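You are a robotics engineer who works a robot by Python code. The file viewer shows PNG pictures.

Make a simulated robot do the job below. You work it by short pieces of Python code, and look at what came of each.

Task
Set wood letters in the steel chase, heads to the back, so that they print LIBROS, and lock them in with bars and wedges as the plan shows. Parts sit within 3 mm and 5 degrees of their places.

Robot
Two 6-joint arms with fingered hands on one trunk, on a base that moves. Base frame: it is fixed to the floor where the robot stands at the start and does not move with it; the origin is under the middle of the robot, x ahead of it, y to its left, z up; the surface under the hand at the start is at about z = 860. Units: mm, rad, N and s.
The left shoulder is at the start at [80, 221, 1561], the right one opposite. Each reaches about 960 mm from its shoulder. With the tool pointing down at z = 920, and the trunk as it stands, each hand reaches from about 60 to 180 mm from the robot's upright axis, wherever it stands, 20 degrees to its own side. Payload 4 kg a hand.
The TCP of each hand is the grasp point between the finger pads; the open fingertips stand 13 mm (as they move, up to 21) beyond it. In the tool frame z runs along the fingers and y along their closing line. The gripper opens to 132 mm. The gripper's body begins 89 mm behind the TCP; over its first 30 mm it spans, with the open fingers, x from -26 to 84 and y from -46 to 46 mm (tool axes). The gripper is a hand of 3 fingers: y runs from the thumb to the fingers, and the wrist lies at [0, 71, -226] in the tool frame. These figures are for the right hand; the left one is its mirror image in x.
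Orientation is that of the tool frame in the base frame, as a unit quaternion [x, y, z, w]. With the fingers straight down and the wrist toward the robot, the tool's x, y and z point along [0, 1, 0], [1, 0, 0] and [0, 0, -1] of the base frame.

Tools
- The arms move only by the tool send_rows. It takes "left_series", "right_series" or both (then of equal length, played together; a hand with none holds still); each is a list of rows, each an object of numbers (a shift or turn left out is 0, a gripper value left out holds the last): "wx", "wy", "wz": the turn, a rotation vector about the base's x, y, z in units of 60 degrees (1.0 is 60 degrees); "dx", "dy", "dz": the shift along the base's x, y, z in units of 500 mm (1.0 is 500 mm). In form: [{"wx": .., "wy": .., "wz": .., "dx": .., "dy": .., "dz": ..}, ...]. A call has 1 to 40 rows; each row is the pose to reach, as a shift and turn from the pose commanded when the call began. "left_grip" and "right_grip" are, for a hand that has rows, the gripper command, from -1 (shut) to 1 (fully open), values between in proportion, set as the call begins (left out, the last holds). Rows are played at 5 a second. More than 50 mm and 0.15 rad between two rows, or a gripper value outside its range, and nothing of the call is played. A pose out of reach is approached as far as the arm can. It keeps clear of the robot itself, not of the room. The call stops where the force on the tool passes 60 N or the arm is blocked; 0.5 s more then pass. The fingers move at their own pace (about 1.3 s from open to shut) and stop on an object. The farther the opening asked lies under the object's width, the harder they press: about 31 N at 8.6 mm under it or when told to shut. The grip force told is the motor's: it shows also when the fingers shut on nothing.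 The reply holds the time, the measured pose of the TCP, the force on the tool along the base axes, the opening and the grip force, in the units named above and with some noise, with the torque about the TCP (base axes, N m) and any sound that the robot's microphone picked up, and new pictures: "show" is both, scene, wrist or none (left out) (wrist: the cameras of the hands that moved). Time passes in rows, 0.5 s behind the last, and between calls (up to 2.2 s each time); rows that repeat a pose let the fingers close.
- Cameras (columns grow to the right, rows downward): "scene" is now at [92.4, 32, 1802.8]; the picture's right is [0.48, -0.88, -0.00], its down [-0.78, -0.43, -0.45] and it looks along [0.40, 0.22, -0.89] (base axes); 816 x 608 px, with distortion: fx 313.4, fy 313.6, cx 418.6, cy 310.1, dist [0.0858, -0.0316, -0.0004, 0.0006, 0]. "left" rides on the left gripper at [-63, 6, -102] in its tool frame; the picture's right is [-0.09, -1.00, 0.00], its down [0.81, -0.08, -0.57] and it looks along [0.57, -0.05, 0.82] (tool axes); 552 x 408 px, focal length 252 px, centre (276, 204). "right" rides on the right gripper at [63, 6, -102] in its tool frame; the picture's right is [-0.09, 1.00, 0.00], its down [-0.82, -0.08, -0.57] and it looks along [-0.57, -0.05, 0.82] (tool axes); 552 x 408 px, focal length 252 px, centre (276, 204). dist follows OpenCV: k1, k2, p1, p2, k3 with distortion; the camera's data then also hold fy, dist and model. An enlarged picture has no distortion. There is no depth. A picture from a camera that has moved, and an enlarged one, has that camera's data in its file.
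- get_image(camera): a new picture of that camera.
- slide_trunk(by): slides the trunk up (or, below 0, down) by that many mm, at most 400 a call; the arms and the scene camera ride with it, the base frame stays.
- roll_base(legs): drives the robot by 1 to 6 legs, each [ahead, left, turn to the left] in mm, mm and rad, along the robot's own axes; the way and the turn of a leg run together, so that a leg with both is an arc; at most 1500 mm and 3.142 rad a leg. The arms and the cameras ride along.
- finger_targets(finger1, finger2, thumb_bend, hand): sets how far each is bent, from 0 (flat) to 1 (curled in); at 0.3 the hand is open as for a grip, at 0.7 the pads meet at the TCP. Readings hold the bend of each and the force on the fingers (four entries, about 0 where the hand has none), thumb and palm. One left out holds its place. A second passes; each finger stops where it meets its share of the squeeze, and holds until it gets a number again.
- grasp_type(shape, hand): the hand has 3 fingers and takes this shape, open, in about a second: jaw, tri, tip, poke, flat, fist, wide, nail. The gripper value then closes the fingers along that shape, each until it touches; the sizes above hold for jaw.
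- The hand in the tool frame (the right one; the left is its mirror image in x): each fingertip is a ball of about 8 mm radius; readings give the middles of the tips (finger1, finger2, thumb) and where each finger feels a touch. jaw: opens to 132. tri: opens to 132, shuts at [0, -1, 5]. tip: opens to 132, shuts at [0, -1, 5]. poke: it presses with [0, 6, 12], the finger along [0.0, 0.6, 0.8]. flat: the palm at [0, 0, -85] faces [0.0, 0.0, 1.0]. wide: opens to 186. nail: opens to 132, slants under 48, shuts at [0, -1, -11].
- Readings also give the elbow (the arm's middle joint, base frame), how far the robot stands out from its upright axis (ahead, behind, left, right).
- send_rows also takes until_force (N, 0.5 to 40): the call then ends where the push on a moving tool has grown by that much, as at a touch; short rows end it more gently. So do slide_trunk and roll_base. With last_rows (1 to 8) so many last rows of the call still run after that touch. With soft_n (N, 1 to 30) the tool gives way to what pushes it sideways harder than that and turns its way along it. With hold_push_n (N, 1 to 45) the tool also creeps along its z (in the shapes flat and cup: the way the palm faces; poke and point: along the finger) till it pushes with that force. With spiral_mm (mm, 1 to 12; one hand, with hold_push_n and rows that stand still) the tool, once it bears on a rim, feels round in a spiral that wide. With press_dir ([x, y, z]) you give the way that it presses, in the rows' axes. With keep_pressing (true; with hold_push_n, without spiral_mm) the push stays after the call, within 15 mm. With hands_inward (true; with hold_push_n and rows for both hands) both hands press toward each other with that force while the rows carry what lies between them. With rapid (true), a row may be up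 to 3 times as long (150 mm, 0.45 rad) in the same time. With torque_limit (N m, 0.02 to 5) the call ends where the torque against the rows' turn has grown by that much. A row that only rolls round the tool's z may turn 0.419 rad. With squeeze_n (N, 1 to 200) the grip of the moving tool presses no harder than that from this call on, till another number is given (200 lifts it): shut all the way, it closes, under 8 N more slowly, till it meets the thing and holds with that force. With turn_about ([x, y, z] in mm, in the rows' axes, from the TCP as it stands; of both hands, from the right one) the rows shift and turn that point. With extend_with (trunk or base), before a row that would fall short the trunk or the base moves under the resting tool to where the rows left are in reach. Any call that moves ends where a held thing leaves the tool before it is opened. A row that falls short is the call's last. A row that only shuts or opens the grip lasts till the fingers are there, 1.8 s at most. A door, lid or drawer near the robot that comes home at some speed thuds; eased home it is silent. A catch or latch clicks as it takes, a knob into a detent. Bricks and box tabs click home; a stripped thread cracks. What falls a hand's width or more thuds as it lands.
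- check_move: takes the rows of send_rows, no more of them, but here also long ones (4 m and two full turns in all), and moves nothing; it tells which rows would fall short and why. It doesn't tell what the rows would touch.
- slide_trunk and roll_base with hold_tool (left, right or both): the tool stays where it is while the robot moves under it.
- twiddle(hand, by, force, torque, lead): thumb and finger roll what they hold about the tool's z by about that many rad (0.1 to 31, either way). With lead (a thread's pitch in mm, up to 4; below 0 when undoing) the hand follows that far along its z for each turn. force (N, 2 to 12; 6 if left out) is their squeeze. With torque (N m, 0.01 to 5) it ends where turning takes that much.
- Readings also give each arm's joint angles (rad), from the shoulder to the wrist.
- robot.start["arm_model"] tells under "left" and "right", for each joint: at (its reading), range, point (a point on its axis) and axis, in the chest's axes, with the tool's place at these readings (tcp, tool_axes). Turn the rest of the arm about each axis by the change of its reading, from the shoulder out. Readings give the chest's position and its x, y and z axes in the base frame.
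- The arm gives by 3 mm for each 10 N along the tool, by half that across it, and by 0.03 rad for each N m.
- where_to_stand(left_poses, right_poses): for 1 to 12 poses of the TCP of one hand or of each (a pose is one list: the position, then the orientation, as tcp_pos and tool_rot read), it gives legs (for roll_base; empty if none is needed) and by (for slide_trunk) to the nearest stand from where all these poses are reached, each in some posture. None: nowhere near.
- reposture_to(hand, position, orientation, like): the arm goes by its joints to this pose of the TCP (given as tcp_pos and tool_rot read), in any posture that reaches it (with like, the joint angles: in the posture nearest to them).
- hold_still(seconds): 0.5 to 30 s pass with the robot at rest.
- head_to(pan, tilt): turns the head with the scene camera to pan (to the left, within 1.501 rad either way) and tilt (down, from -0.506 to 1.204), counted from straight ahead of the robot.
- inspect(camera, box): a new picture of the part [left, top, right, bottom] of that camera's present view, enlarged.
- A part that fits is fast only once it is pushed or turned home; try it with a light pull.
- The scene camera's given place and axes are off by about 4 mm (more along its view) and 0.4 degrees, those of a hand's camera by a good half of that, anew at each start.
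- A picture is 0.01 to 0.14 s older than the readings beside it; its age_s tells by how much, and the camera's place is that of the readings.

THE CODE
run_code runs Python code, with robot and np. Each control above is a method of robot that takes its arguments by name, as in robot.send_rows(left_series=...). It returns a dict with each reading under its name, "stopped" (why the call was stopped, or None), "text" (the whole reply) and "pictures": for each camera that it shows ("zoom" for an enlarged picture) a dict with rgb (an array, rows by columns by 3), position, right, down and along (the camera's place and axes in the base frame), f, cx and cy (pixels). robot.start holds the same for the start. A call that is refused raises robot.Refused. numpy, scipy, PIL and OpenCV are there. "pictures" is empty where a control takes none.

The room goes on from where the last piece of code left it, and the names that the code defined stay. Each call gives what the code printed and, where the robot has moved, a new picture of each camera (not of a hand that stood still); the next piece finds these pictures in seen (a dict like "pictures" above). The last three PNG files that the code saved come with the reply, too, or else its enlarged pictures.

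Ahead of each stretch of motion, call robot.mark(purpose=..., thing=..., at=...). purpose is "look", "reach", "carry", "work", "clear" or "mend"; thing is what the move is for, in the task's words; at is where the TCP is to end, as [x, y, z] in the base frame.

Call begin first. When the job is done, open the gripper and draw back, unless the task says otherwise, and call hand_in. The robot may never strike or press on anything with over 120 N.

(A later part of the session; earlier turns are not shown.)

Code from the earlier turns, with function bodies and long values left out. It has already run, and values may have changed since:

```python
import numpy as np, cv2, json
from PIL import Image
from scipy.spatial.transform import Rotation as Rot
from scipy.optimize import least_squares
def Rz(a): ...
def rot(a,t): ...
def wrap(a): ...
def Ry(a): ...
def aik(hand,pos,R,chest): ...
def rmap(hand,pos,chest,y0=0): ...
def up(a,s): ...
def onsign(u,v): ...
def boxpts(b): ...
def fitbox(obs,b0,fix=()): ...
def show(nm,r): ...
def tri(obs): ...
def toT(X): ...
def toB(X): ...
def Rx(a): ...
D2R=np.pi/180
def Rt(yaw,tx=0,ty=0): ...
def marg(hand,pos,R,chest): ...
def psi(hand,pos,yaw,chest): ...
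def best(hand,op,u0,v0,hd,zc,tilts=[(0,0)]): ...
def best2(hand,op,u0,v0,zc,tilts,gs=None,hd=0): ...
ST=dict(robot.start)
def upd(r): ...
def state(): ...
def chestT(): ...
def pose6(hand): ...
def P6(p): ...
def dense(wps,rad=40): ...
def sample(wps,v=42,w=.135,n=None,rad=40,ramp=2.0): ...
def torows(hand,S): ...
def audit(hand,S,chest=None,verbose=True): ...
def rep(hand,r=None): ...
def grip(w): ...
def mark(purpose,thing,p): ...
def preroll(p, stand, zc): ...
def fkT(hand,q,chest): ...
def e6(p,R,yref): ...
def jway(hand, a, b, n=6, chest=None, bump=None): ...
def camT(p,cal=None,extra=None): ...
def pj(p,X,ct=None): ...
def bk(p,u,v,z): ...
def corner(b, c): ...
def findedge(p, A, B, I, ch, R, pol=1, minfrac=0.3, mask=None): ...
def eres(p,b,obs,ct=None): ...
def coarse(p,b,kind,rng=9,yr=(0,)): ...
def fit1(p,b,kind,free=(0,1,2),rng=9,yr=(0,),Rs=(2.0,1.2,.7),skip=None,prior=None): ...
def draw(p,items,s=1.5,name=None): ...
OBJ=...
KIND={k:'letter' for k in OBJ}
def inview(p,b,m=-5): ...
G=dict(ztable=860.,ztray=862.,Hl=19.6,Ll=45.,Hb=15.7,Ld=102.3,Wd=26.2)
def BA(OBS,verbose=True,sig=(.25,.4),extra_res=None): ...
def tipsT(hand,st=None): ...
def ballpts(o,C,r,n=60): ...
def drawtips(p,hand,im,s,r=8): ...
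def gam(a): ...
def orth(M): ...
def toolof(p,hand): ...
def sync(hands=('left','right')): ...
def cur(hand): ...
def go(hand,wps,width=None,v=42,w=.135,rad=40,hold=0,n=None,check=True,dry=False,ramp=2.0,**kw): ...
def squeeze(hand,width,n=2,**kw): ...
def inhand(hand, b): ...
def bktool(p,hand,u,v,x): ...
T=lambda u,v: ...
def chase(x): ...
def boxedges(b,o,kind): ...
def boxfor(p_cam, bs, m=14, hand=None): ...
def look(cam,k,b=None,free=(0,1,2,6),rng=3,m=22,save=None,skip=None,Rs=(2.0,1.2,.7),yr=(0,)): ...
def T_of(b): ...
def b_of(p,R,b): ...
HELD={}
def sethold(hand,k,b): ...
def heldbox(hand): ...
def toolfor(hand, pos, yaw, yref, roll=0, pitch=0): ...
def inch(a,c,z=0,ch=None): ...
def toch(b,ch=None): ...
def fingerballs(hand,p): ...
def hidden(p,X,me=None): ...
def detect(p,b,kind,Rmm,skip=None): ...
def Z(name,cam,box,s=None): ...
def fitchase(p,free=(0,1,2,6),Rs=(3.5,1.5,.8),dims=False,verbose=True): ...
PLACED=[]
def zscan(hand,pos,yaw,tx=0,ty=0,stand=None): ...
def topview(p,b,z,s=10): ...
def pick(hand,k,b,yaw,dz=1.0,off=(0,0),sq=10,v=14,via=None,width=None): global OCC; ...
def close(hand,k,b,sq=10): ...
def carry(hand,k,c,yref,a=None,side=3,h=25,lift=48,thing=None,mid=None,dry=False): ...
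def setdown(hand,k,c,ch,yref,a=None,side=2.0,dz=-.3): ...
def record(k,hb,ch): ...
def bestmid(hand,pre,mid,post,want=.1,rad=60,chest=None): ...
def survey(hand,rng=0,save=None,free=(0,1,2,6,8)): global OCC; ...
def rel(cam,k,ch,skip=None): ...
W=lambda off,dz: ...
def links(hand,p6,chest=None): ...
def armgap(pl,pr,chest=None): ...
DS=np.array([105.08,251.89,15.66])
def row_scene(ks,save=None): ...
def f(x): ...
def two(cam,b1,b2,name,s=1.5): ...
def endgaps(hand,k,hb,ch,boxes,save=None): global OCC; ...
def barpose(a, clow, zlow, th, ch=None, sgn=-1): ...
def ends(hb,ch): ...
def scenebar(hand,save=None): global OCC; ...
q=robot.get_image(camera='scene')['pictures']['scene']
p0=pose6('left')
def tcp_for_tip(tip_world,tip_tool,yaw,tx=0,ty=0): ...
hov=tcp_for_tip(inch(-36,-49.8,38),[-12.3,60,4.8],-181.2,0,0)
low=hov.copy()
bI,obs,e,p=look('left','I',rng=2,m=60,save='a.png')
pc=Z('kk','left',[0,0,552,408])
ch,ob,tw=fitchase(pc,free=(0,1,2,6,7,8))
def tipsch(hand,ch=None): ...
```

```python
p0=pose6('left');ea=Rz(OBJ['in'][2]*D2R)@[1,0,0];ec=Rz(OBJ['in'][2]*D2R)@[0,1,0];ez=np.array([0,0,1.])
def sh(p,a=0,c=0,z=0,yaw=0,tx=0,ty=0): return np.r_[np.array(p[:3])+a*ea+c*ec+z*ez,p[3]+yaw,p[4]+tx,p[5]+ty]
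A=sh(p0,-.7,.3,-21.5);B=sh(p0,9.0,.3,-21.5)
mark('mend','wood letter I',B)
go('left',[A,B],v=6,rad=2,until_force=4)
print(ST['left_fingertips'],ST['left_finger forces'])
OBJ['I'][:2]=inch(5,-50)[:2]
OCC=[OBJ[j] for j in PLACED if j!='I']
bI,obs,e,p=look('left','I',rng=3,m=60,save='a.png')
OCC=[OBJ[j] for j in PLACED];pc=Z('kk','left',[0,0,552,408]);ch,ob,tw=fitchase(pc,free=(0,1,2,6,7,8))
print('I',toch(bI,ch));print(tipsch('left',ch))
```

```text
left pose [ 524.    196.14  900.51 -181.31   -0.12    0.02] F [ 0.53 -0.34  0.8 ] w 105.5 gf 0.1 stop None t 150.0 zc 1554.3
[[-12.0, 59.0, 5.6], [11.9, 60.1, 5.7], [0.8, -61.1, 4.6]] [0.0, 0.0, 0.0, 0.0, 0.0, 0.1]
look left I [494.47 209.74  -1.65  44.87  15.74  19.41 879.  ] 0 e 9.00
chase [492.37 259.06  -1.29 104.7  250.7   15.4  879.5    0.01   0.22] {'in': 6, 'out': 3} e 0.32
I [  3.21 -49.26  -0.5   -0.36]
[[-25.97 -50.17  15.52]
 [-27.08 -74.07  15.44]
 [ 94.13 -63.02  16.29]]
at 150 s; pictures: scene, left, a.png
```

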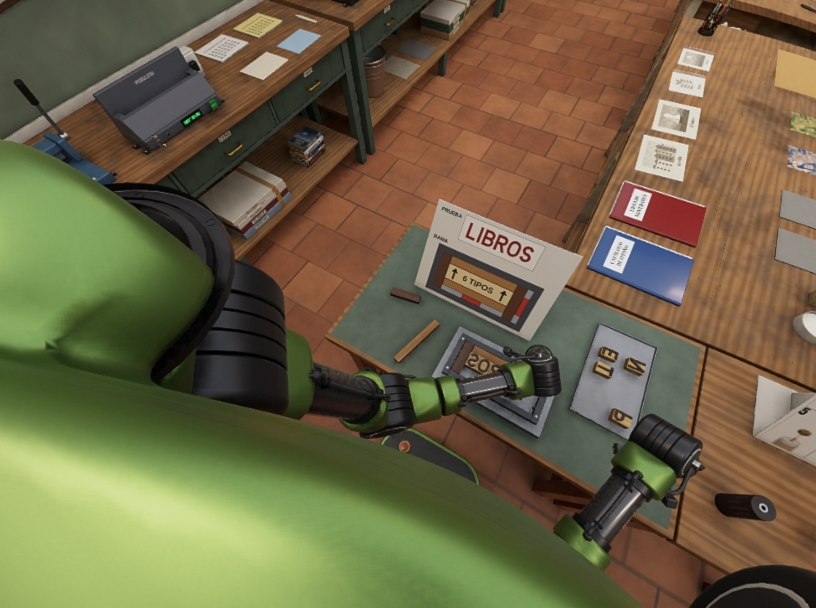

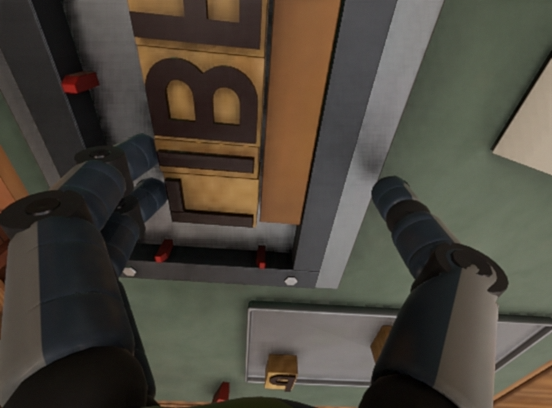

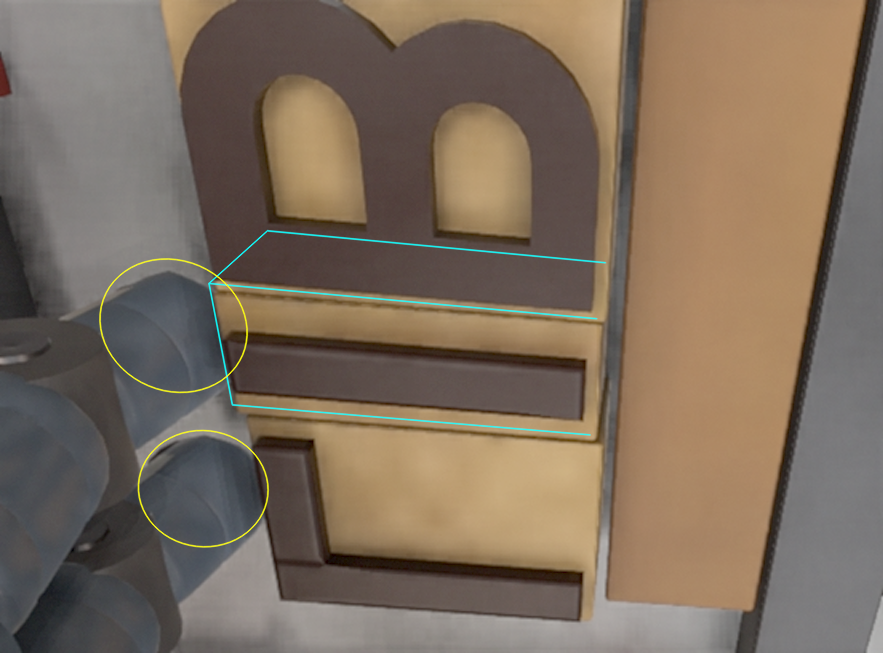

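```python
p0=pose6('left')
S=np.array([sh(p0,1.7),sh(p0,3.3),sh(p0,3.3),sh(p0,.8,0,3),sh(p0,0,0,14),sh(p0,0,0,27)])
mark('mend','wood letter I',S[2])
r=upd(robot.send_rows(left_series=torows('left',S),until_force=3,last_rows=3));sync();rep('left')
OBJ['I'][:2]=inch(7,-50)[:2];OBJ['L'][:2]=inch(6.5,-73.1)[:2]
A=Z('a.png','left',[130,0,340,260],1.5)
b=OBJ['l2'];yaw=-106.8
c=corner(b,(0,0,1))[0]-Rt(yaw)@np.array([-70,0,0]);print(c)
p0=pose6('left')
wps=[(p0[0]+5,p0[1]+60,p0[2]+18,-170,0,0),(c[0],c[1]-50,c[2]+62,-114,0,0),(c[0],c[1],c[2]+26,yaw,0,0)]
S=go('left',wps,dry=True)
print(S)
```

```text
left pose [ 525.18  198.72  926.32 -181.31   -0.11    0.03] F [-0.51  0.02  0.2 ] w 105.0 gf 0.0 stop None t 152.4 zc 1554.3
[549.72 499.16 874.92]
left 12 rows; margins [0.81 0.83 0.76 0.71 0.65 0.6  0.55 0.5  0.46 0.45 0.49 0.5 ] 
  max dq [0.08 0.04 0.   0.08 0.03 0.07 0.08] q end [-0.26  0.03  0.    1.49 -0.7  -1.51 -1.57]
min margin 0.45 every row is in reach
[[ 526.02  208.74  929.33 -179.42   -0.09    0.03]
 [ 528.51  238.46  937.9  -173.71   -0.04    0.01]
 [ 531.51  270.96  942.51 -165.98   -0.01    0.  ]
 [ 534.28  298.66  942.77 -158.25    0.      0.  ]
 [ 536.98  324.95  941.75 -150.52    0.      0.  ]
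 [ 539.67  351.24  940.73 -142.79    0.      0.  ]
 [ 542.37  377.53  939.7  -135.06    0.      0.  ]
 [ 545.07  403.81  938.68 -127.33    0.      0.  ]
 [ 547.66  431.17  936.18 -119.61    0.      0.  ]
 [ 549.59  464.7   924.84 -111.96    0.      0.  ]
 [ 549.72  490.65  907.05 -108.03    0.      0.  ]
 [ 549.72  499.16  900.92 -106.8     0.      0.  ]]
at 152 s; pictures: scene, left, a.png.png
```

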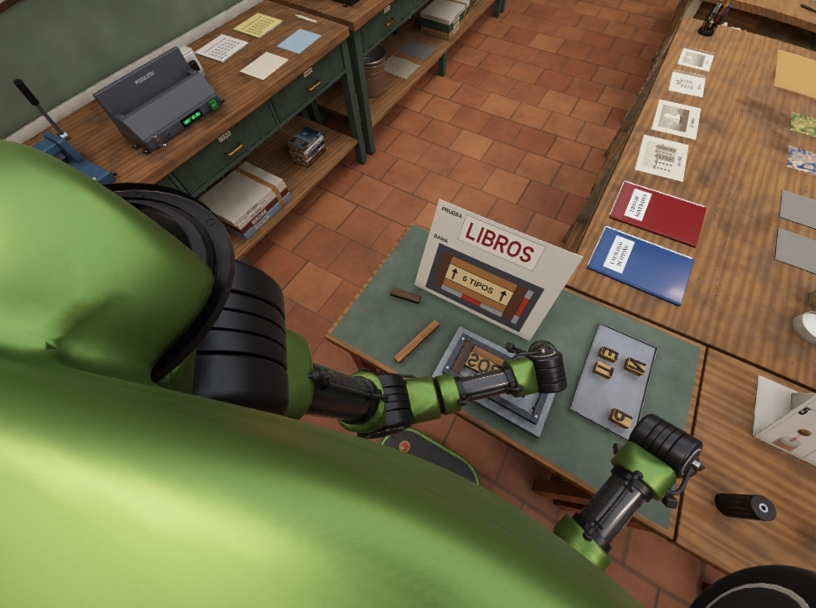

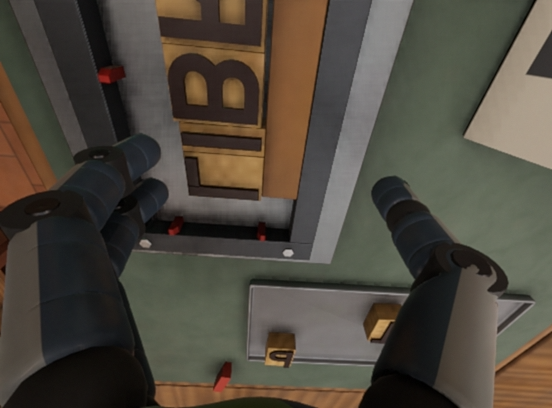

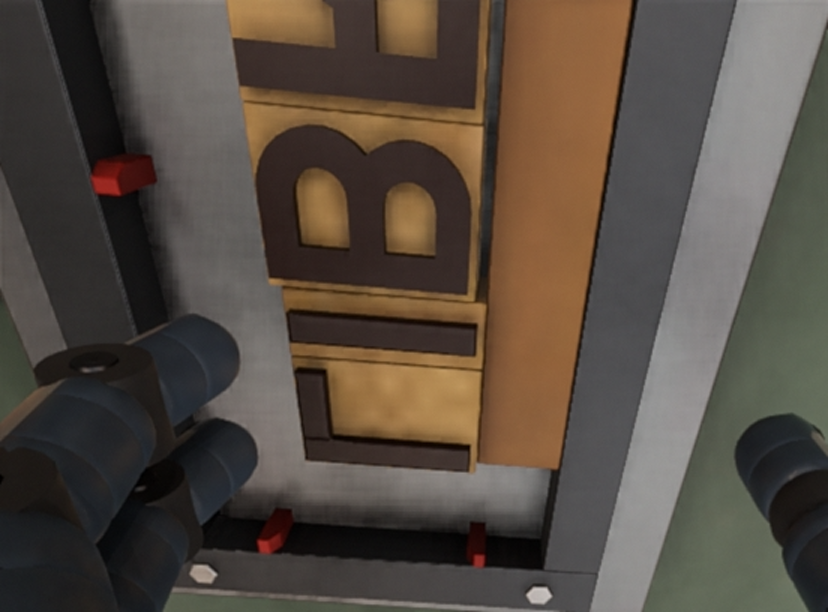

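```python
mark('reach','front long bar',c)
go('left',wps,width=42)
OCC=[]
b2,obs,e,p=look('left','l2',rng=5,m=20,save='a.png')
bs,obs,e,p=look('scene','l2',free=(0,1,2),rng=3)
row=row_scene(['S','O','R','B','I','L','d1','l1'],save='b.png')
```

```text
left pose [ 547.96  497.87  902.42 -106.99    0.08   -0.17] F [-0.19 -0.78  0.1 ] w 41.7 gf 0.0 stop None t 155.3 zc 1554.2
look left l2 [482.55 518.58 -16.79 182.01  22.4   15.52 859.88] 3 e 0.06
look scene l2 [481.33 515.23 -16.83 182.01  22.4   15.52 859.4 ] 0 e 9.00
chase [491.94 260.27  -1.2  105.08 251.89  15.66 879.     0.     0.  ] {'in': 4, 'out': 5} e 0.35
  S [ 3.95 78.35  0.1 ] 4 e 0.39
  O [ 4.41 44.7   0.07] 3 e 0.35
  R [4.38 9.5  0.  ] 3 e 0.52
  B [  4.58 -24.8   -0.09] 4 e 0.41
  I [  7.25 -49.99   0.51] 3 e 0.28
  L [  7.3  -73.01   0.02] 5 e 0.32
  d1 [  0.17 109.37   1.42] 3 e 0.37
  l1 [40.5   3.22 90.  ] 0 e 9.00
at 155 s; pictures: scene, left, a.png, b.png
```

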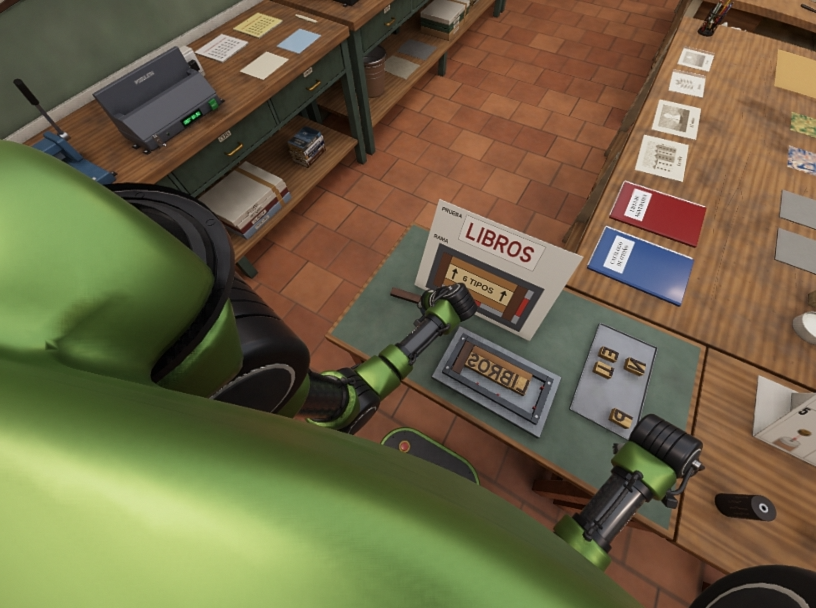

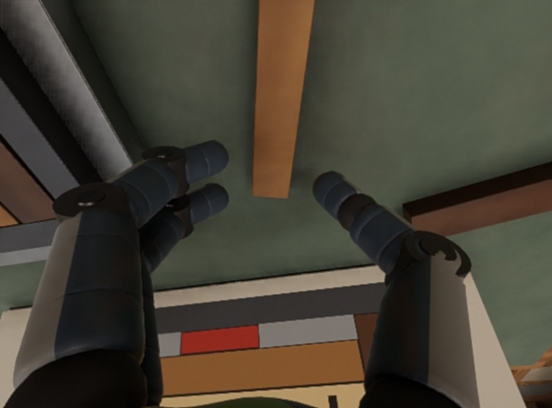

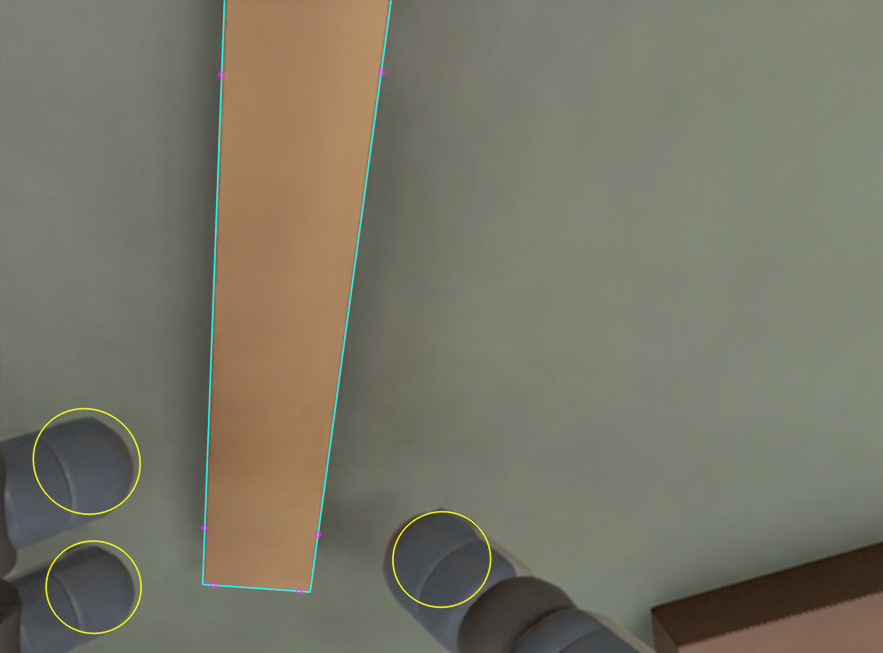

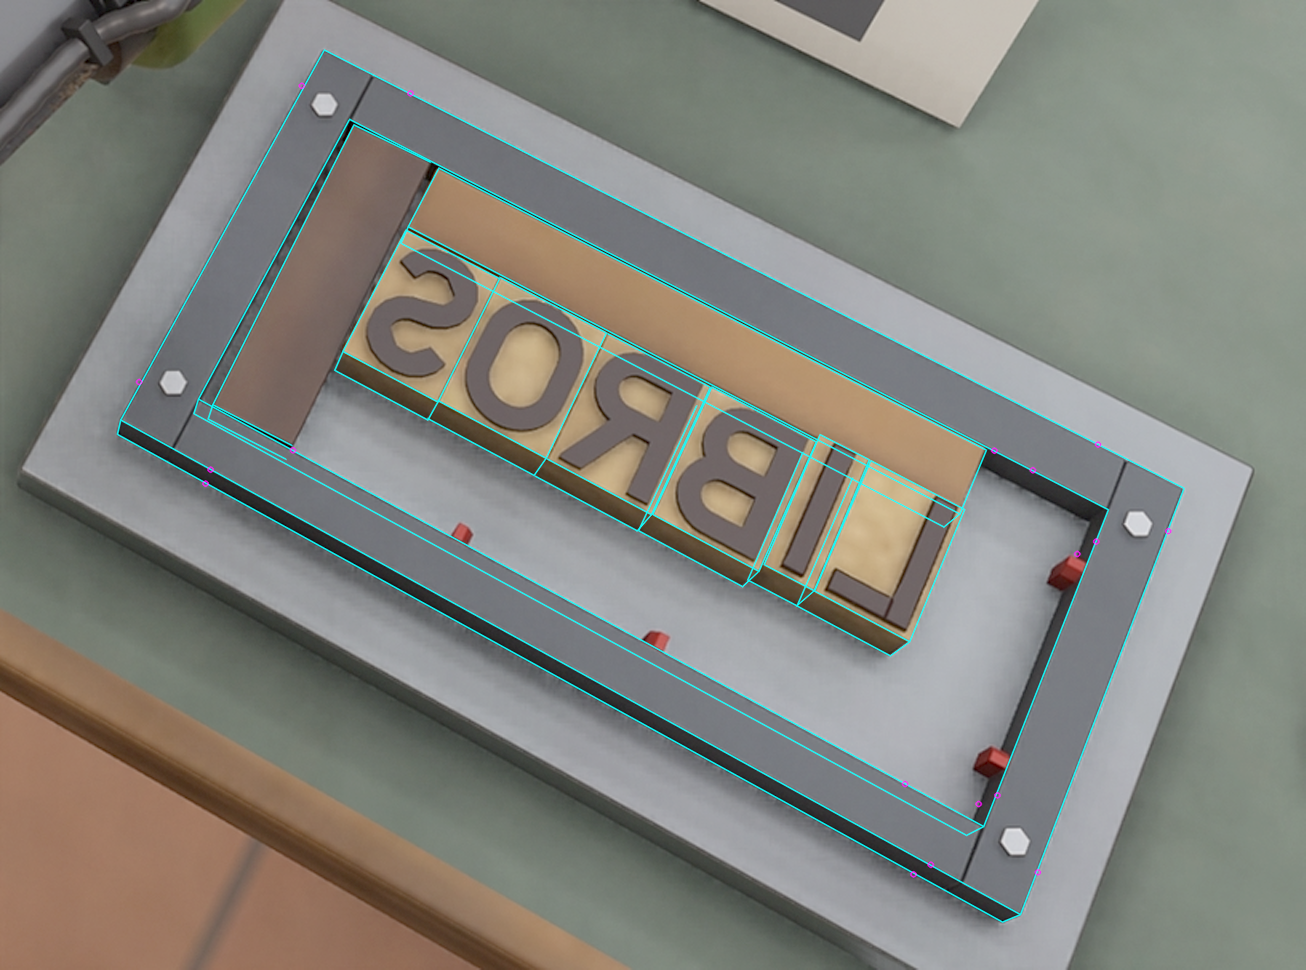

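```python
for k,v in row.items():
    if k!='l1':
        OBJ[k][:2]=inch(v[0],v[1])[:2];OBJ[k][2]=OBJ['in'][2]+v[3]+(180 if k=='S' else 0)
OCC=[]
b3,ih=pick('left','l2',b2,-106.8,dz=.6,off=(-70,0),v=12)
```

```text
left pose [ 550.05  499.15  875.73 -106.91    0.24    0.01] F [ 0.63  0.46 -0.7 ] w 41.7 gf 0.1 stop None t 156.7 zc 1554.1
  finger forces [0.1, 0.1, 0.0, 0.1, 0.0, 0.0] 
look left l2 [482.29 519.86 -16.66 182.01  22.4   15.52 859.66] 3 e 0.09
  before closing (array([-70.85,  -0.1 ,   0.55]), array([ 1., -0.,  0.]), array([ 0., -0., -1.]))
at 157 s; pictures: scene, left, 610_zoom.png
```

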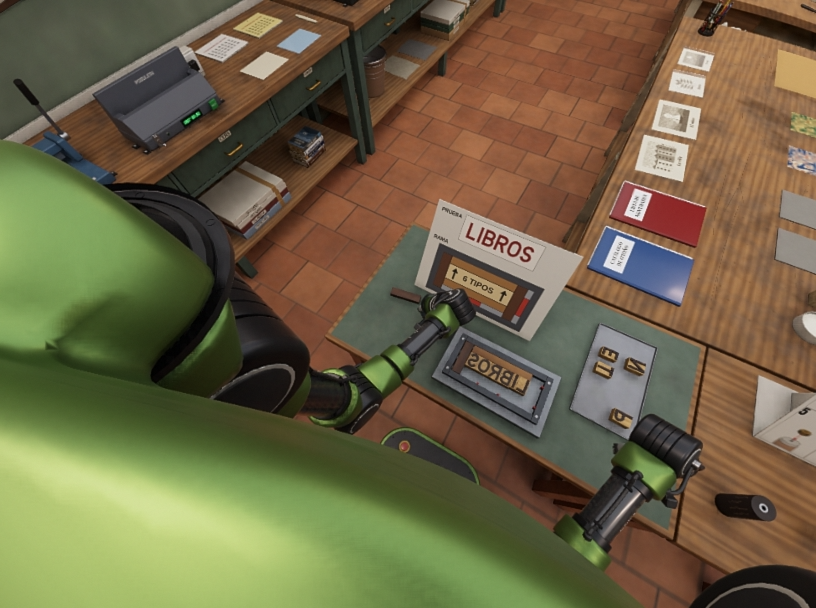

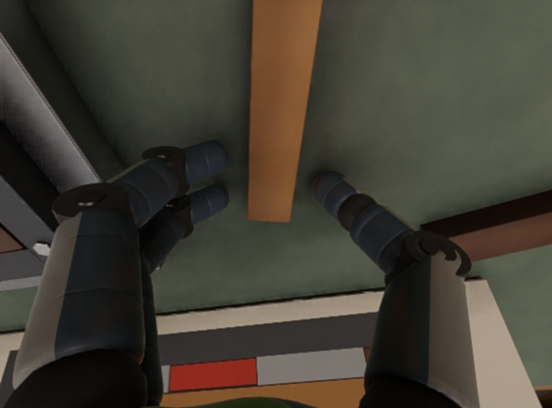

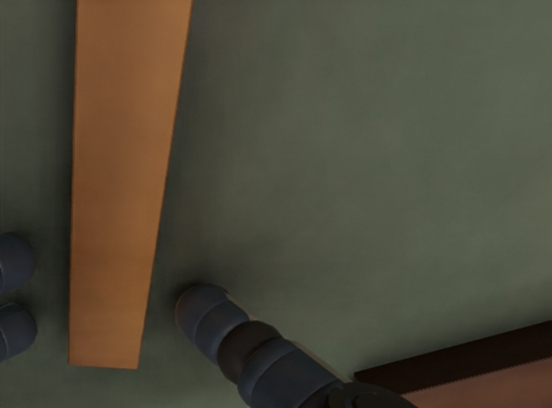

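```python
b4=close('left','l2',b3,sq=18)
print(HELD['left'])
# target: low (left) end hovering
def bar_tool(a,clow,zlow,th,ch=None,dyaw=0):
    ch_=OBJ['in'] if ch is None else ch
    return toolfor('left',barpose(a,clow,zlow,th,ch),ch_[2]-90+dyaw,-181,roll=0,pitch=-th)
T=bar_tool(-31.5,90,28,5);print(T)
print(bar_tool(-31,92,.4,8.6))
```

```text
left pose [ 550.05  499.14  875.44 -106.88    0.22    0.01] F [ 0.34 -0.29 -0.3 ] w 19.2 gf 18.5 stop None t 158.4 zc 1554.1
  tips [[-11.8, 18.0, 5.9], [11.8, 18.0, 4.7], [-0.6, -15.9, 3.0]] forces [8.8, 7.6, 0.1, 0.0, 16.4, 0.0]
  touch [[-11.4, 12.2, 5.1], [11.8, 11.9, 4.5], [-0.5, -10.5, 3.1]]
look left l2 [482.01 519.27 -17.04 182.01  22.4   15.52 860.02   1.36  -0.3 ] 3 e 0.13
  held (array([-71.04,   0.87,  -0.12]), array([ 1.,  0., -0.]), array([-0.01,  0.02, -1.  ]))
('l2', array([-70.96,   0.56,  15.4 ]), array([[ 1.  ,  0.  , -0.01],
       [ 0.  , -1.  ,  0.02],
       [-0.  , -0.02, -1.  ]]), array([482.01, 519.27, -17.04, 182.01,  22.4 ,  15.52, 860.02,   1.36,  -0.3 ]))
[ 460.45  191.08  936.09 -181.11   -1.15    4.71]
[ 461.04  195.21  918.49 -181.18   -1.15    8.31]
at 158 s; pictures: scene, left, a.png
```

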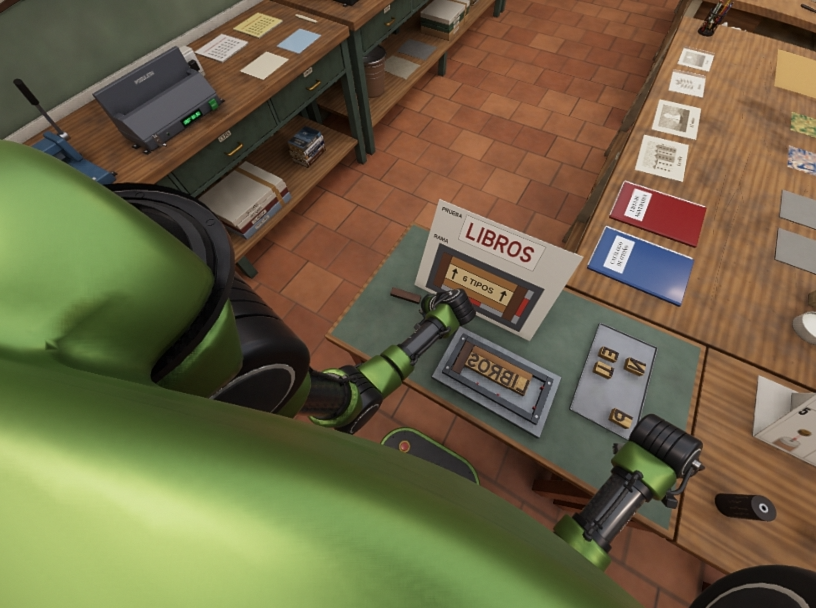

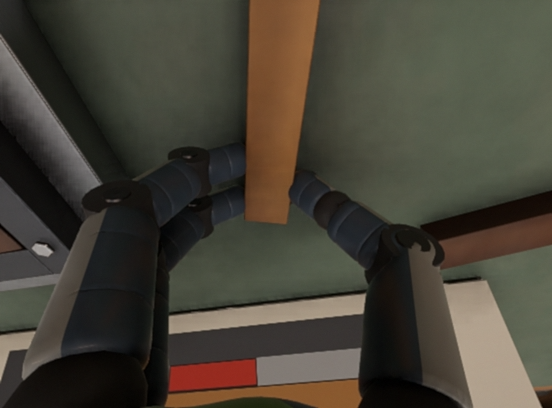

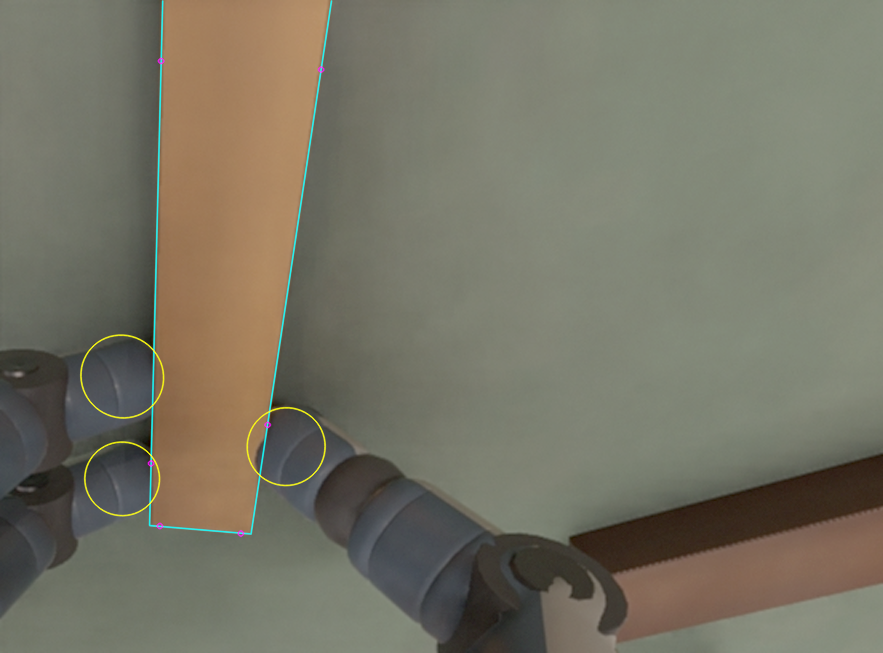

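```python
p0=pose6('left')
wps=[sh(p0,0,0,40),(p0[0]-8,p0[1]-40,945,-116,0,0),(T[0]+8,T[1]+45,948,-172,-1,3),T]
S=go('left',wps,dry=True,v=36,w=.11)
print(S)
```

```text
left 15 rows; margins [0.54 0.48 0.45 0.46 0.48 0.51 0.54 0.58 0.61 0.65 0.68 0.72 0.78 0.83 0.85] 
  max dq [0.07 0.02 0.   0.09 0.03 0.06 0.07] q end [-0.92  0.05  0.    1.57 -0.52 -1.16 -2.11]
min margin 0.45 every row is in reach
[[ 550.05  499.14  884.3  -106.88    0.22    0.01]
 [ 549.43  496.01  910.44 -107.6     0.2     0.01]
 [ 544.58  472.41  934.51 -113.      0.07    0.02]
 [ 537.57  446.64  943.2  -119.2    -0.05    0.21]
 [ 529.7   421.69  945.5  -125.4    -0.17    0.5 ]
 [ 521.55  397.    945.84 -131.6    -0.28    0.84]
 [ 513.4   372.3   946.17 -137.8    -0.39    1.17]
 [ 505.25  347.61  946.5  -144.     -0.5     1.5 ]
 [ 497.1   322.9   946.83 -150.2    -0.61    1.83]
 [ 488.95  298.2   947.16 -156.4    -0.72    2.16]
 [ 480.8   273.5   947.49 -162.61   -0.83    2.5 ]
 [ 472.92  248.21  946.99 -168.8    -0.94    2.91]
 [ 465.94  221.1   943.77 -174.98   -1.05    3.59]
 [ 461.8   198.64  938.09 -179.58   -1.13    4.42]
 [ 460.45  191.08  936.09 -181.11   -1.15    4.71]]
at 158 s; pictures: scene
```

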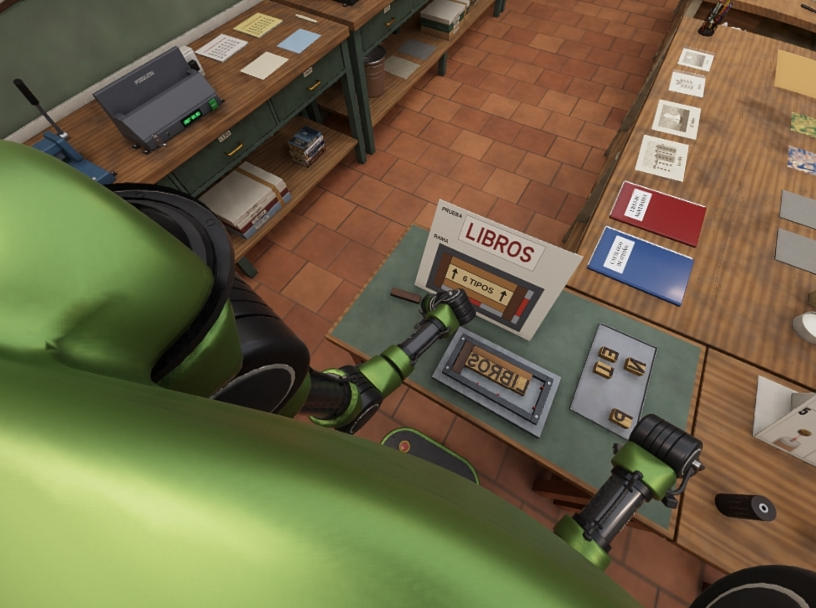

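```python
pr=pose6('right')
print(armgap(T,pr),armgap(bar_tool(-31,92,.4,8.6),pr),armgap([537,197,918.5,-181,-1,8],pr))
print(links('left',P6(T),None));print(links('right',P6(pr),None))
```

```text
(196, np.float64(2.9166666666666665), np.float64(2.5833333333333335)) (217, np.float64(2.9166666666666665), np.float64(2.5833333333333335)) (243, np.float64(2.9166666666666665), np.float64(2.8333333333333335))
[[ 151.67  529.54 1554.64]
 [ 186.63  485.2  1181.98]
 [ 254.15  396.88 1149.65]
 [ 395.08  212.31 1161.61]
 [ 439.36  207.1  1107.55]
 [ 464.64  204.1  1075.35]
 [ 462.57  192.86  935.82]]
[[ 152.57   87.93 1554.15]
 [  74.3   113.51 1186.37]
 [ 183.5    78.73 1170.03]
 [ 401.04    9.26 1214.51]
 [ 415.31  -33.7  1161.09]
 [ 423.49  -58.25 1129.26]
 [ 424.27  -58.7   989.27]]
at 158 s; pictures: none, as the robot has not moved
```

```python
mark('carry','front long bar',bar_tool(-31,92,.4,8.6))
go('left',wps,v=36,w=.11)
hb,ch,pc,ob=survey('left',save='a.png',free=(0,1,2,6,7,8));ends(hb,ch)
hs,cs=scenebar('left',save='b.png')
```

```text
left pose [ 460.63  190.4   937.19 -180.85   -1.34    4.59] F [-0.36  0.19 -0.4 ] w 19.6 gf 17.7 stop None t 161.9 zc 1554.8
look left l2 [460.83 258.03 -90.74 182.01  22.4   15.52 913.85   1.03  -5.88] 3 e 0.19
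  (kept earlier hold)
chase [491.79 261.3   -1.13 104.7  250.7   15.4  879.98   0.1   -0.19] {'in': 4, 'out': 3} e 0.46
in chase [-31.15  -2.01  36.2  -89.76] tilt [-0.19 -4.88] in hand [-71.04   0.87  -0.12]
  ends (a,c,z) [-31.53  88.67  28.46] [-30.77 -92.68  43.94]
chase [492.12 260.75  -1.19 105.08 251.89  15.66 879.     0.     0.  ] {'in': 2, 'out': 5} e 1.37
scene 4 e 0.50
  ends (a,c,z) [-34.88  87.72  29.44] [-30.54 -93.58  44.92]
at 162 s; pictures: scene, left, a.png, b.png
```

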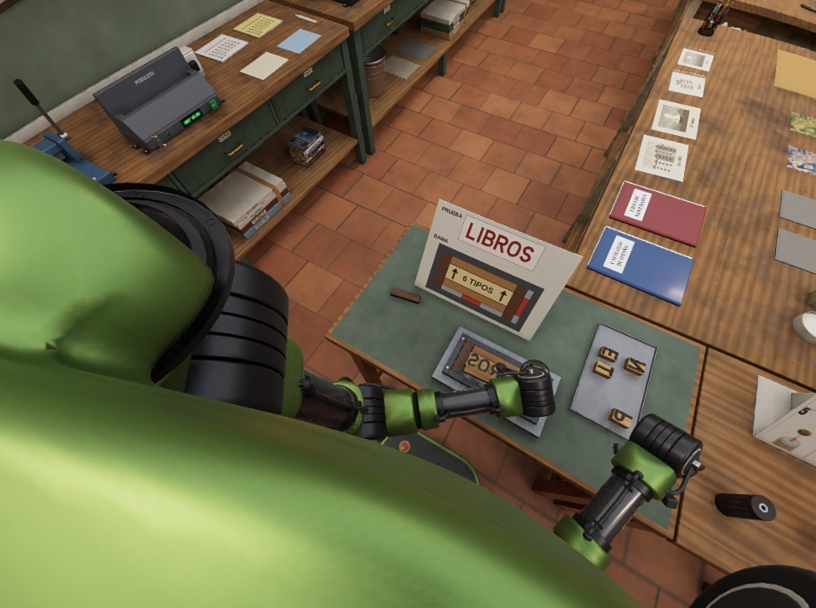

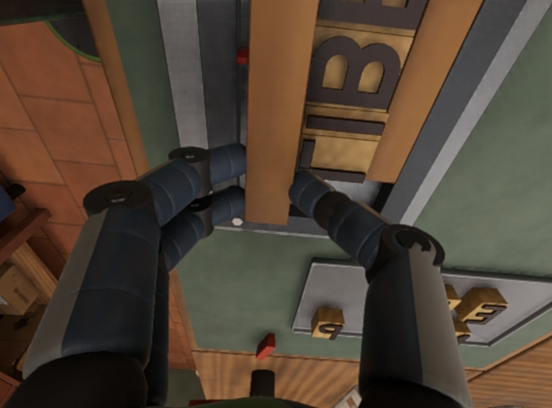

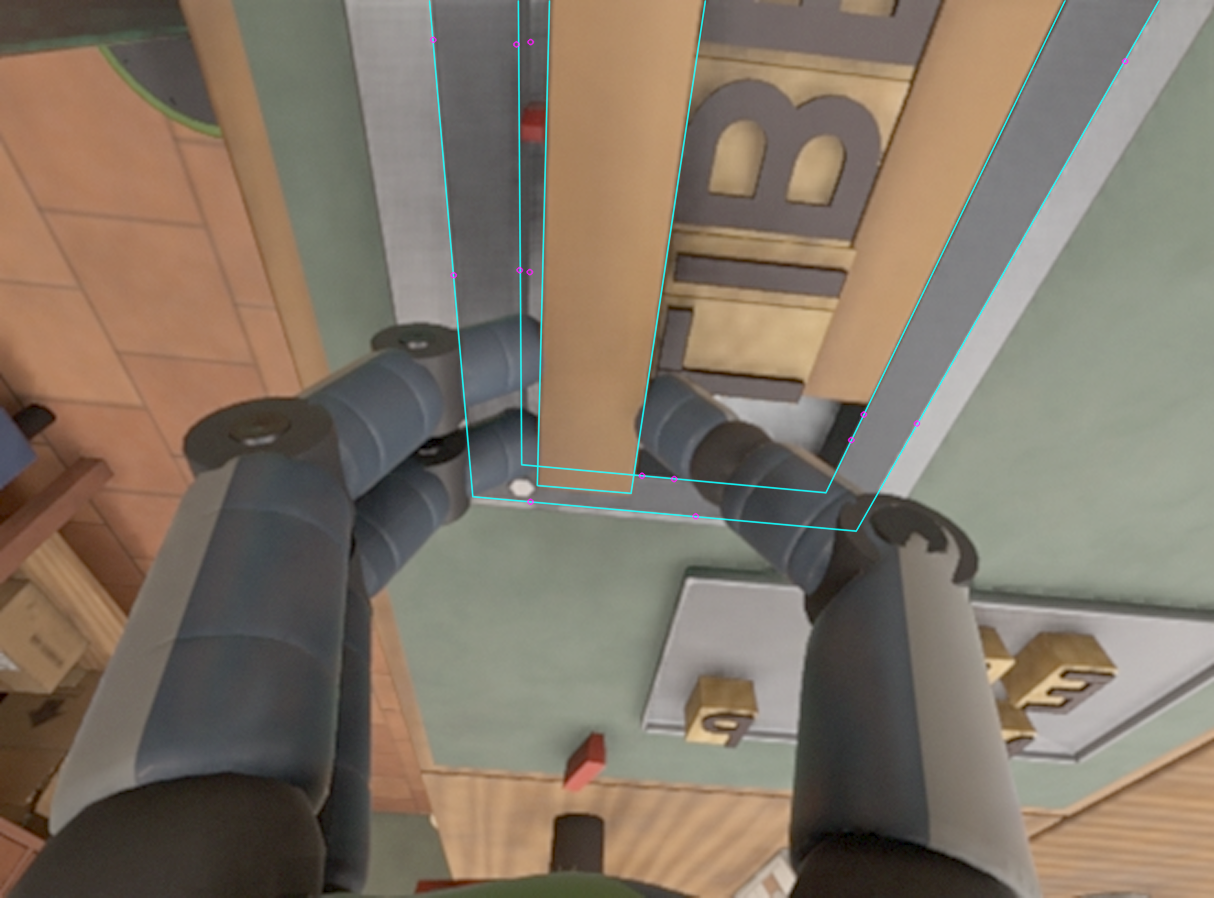

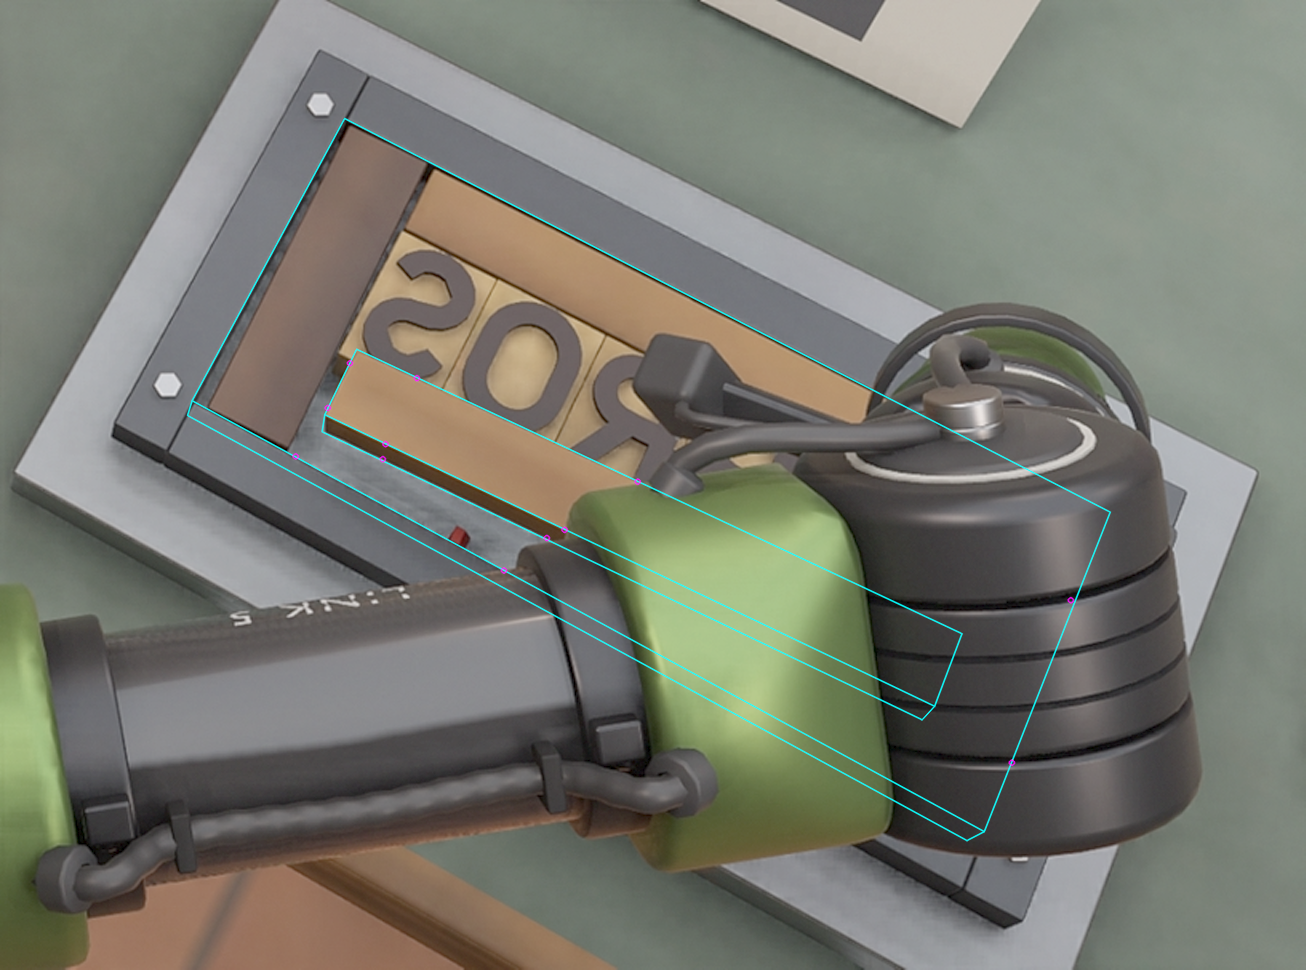

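```python
if '_hidden0' not in globals(): _hidden0=hidden
def hidden(p,X,b):
    h=_hidden0(p,X,b)
    if p.get('polys'):
        uv=pj(p,X)
        for poly in p['polys']:
            h=h|np.array([cv2.pointPolygonTest(np.array(poly,np.float32),(float(x),float(y)),False)>=0 for x,y in uv])
    return h
def relbox(x,dims,ch):
    # x: a,c,z,yaw,roll,pitch in the chase
    P,R=T_of(ch);return b_of(P+R@np.array(x[:3]),R@Rz(x[3]*D2R)@Ry(x[5]*D2R)@Rx(x[4]*D2R),np.r_[0,0,0,dims])
def torel(b,ch):
    P,R=T_of(ch);p,Rb=T_of(b);e=Rot.from_matrix(R.T@Rb).as_euler('ZYX',degrees=True);return np.r_[R.T@(p-P),e[0],e[2],e[1]]
def outof(b):
    o=b.copy();o[3]+=G['wall']*2;o[4]+=G['wall']*2;return o
def joint(hand,polys,save=None,k=None,hb0=None,hands=None,pr=(.15,.15,.15,.3,.5,.5),sbox=None):
    global OCC
    k=k or HELD[hand][0];hb0=heldbox(hand) if hb0 is None else hb0
    others=[OBJ[j] for j in PLACED if j!=k]
    ph=Z('xh',hand,[0,0,552,408]);ps=Z('xs','scene',sbox or boxfor('scene',[OBJ['out']],4));ps['polys']=[np.array(q)/1.6 for q in polys]
    OCC=others+[hb0];chh=fitchase(ph,free=(0,1,2,6,7,8),verbose=False)[0]
    keep=OBJ['in'][3:6].copy();OBJ['in'][3:6]=DS
    try: cs=fitchase(ps,free=(0,1,2),Rs=(2,1,.7),verbose=False)[0]
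    finally: OBJ['in'][3:6]=keep
    x0=torel(hb0,chh);x=x0.copy();dims=hb0[3:6];fi=[0,1,2,6,7,8];chh0=chh.copy();cs0=cs.copy()
    for Rm in (2.5,1.2,.7):
        bh=relbox(x,dims,chh);bs=relbox(x,dims,cs)
        OCC=others+[bh];oh={kk:detect(ph,v,kk,min(Rm,1.2)) for kk,v in(('in',chh),('out',outof(chh)))}
        OCC=others+[bs];os_={kk:detect(ps,v,kk,min(Rm,1.2)) for kk,v in(('in',cs),('out',outof(cs)))}
        OCC=others;obh=detect(ph,bh,KIND[k],min(Rm,1.2));obs=detect(ps,bs,KIND[k],Rm)
        def f(v):
            c1=chh.copy();c1[fi]=v[6:12];c2=cs.copy();c2[:3]=v[12:]
            return np.r_[eres(ph,c1,oh['in'])*2,eres(ph,outof(c1),oh['out']),eres(ph,relbox(v[:6],dims,c1),obh)*2,eres(ps,c2,os_['in']),eres(ps,outof(c2),os_['out'])*.7,eres(ps,relbox(v[:6],dims,c2),obs),
                         (v[:6]-x0)*np.array(pr),(v[6:12]-np.r_[OBJ['in'][[0,1,2]],879.5,0,0])*[.1,.1,1,.3,1.5,1.5],(v[12:]-OBJ['in'][:3])*[.1,.1,3]]
        s=least_squares(f,np.r_[x,chh[fi],cs[:3]],loss='soft_l1',f_scale=.6);x=s.x[:6];chh[fi]=s.x[6:12];cs[:3]=s.x[12:]
    bh=relbox(x,dims,chh);bs=relbox(x,dims,cs)
    print('joint: rel',x,'(prior',x0,') n',len(obh),len(obs),[len(v) for v in oh.values()],[len(v) for v in os_.values()],'rms %.2f'%np.sqrt(np.mean(s.fun**2)))
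    Xr=corner(np.r_[x[0],x[1],x[3],dims,x[2],x[4],x[5]],[(-1,0,0),(1,0,0)]);print('  ends',Xr[0],Xr[1])
    if save: Image.fromarray(gam(draw(ps,[(cs,os_['in']),(outof(cs),os_['out']),(bs,obs)],1.6))).save(save)
    return x,bh,chh
poly=[(200,630),(400,575),(520,540),(565,495),(625,475),(625,330),(720,325),(860,385),(900,310),(1060,290),(1306,450),(1306,980),(0,980),(0,590)]
x,bh,chh=joint('left',[poly],save='b.png')
print(inhand('left',bh))
```

```text
joint: rel [-31.03  -3.27  33.11 -89.44   1.    -7.21] (prior [-31.04  -1.94  36.3  -89.72  -0.36  -4.99] ) n 3 4 [4, 3] [1, 4] rms 0.49
  ends [-31.91  87.02  21.69] [-30.14 -93.55  44.52]
(array([-70.72,   0.95,   3.01]), array([ 1.  ,  0.  , -0.04]), array([-0.04,  0.04, -1.  ]))
at 162 s; pictures: b.png
```

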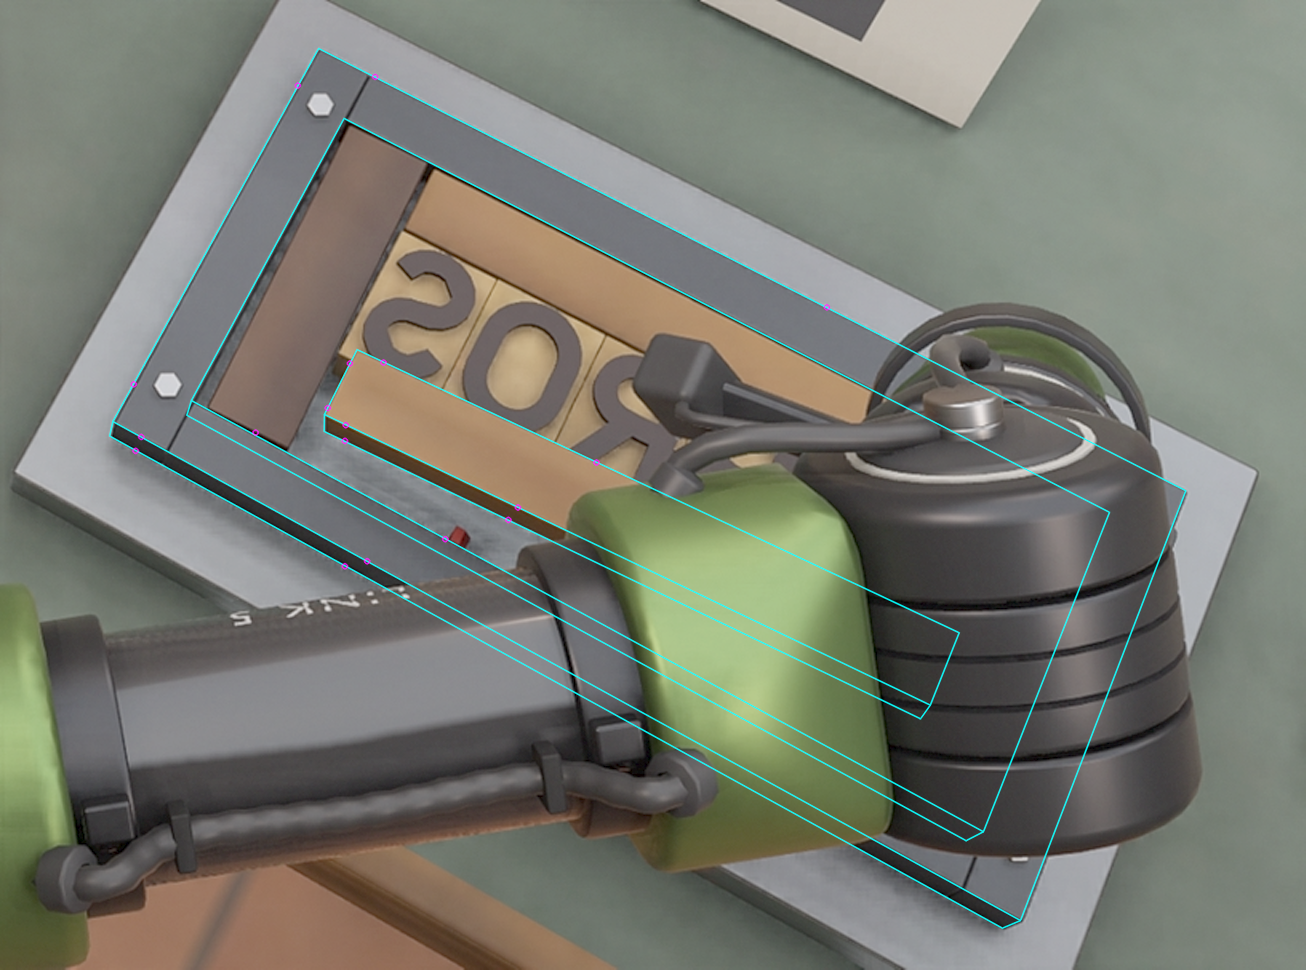

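```python
print(ST['left_fingertips'],ST['left_finger forces'])
sethold('left','l2',bh)
T=bar_tool(-32.0,91,.8,8.2,chh);print(T,pose6('left'))
def tipsat(hand,T,ch):
    X=np.array(T[:3])+np.array(ST[hand+'_fingertips'])@Rt(*T[3:]).T
    return (X-[ch[0],ch[1],ch[6]])@Rz(ch[2]*D2R)
print(tipsat('left',T,chh))
T[4]=-1.3
go('left',[T],v=6,until_force=3)
x,bh,chh=joint('left',[poly],save='b.png');print(inhand('left',bh));print(tipsch('left',chh),ST['left_fingertips'],ST['left_finger forces'])
```

```text
[[-11.8, 18.0, 5.9], [11.8, 18.0, 4.7], [-0.6, -15.9, 3.0]] [8.3, 8.7, 0.0, 0.0, 17.1, 0.0]
[ 459.46  195.11  919.24 -181.57   -2.43    5.71] [ 460.63  190.4   937.19 -180.85   -1.34    4.59]
[[-49.22 -55.73  32.85]
 [-49.19 -79.1   36.39]
 [-15.24 -66.77  35.41]]
left pose [ 460.18  194.88  917.41 -181.51   -1.23    5.87] F [ 0.34 -0.7  -0.8 ] w 19.3 gf 18.0 stop None t 163.6 zc 1554.8
joint: rel [-31.07   0.92  11.95 -90.37   0.91  -8.68] (prior [-31.6    0.38  11.92 -90.23   1.17  -8.28] ) n 3 4 [5, 3] [2, 4] rms 0.51
  ends [-30.49  90.88  -1.78] [-31.65 -89.04  25.69]
(array([-70.86,   0.41,   3.08]), array([ 1.  ,  0.  , -0.05]), array([-0.05,  0.04, -1.  ]))
[[-48.69 -55.62  31.31]
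 [-48.36 -78.81  35.59]
 [-14.4  -67.35  34.16]] [[-11.8, 17.4, 5.4], [11.7, 17.0, 3.5], [0.0, -16.9, 3.0]] [8.5, 8.0, 0.1, 0.1, 16.5, 0.0]
at 164 s; pictures: scene, left, b.png
```

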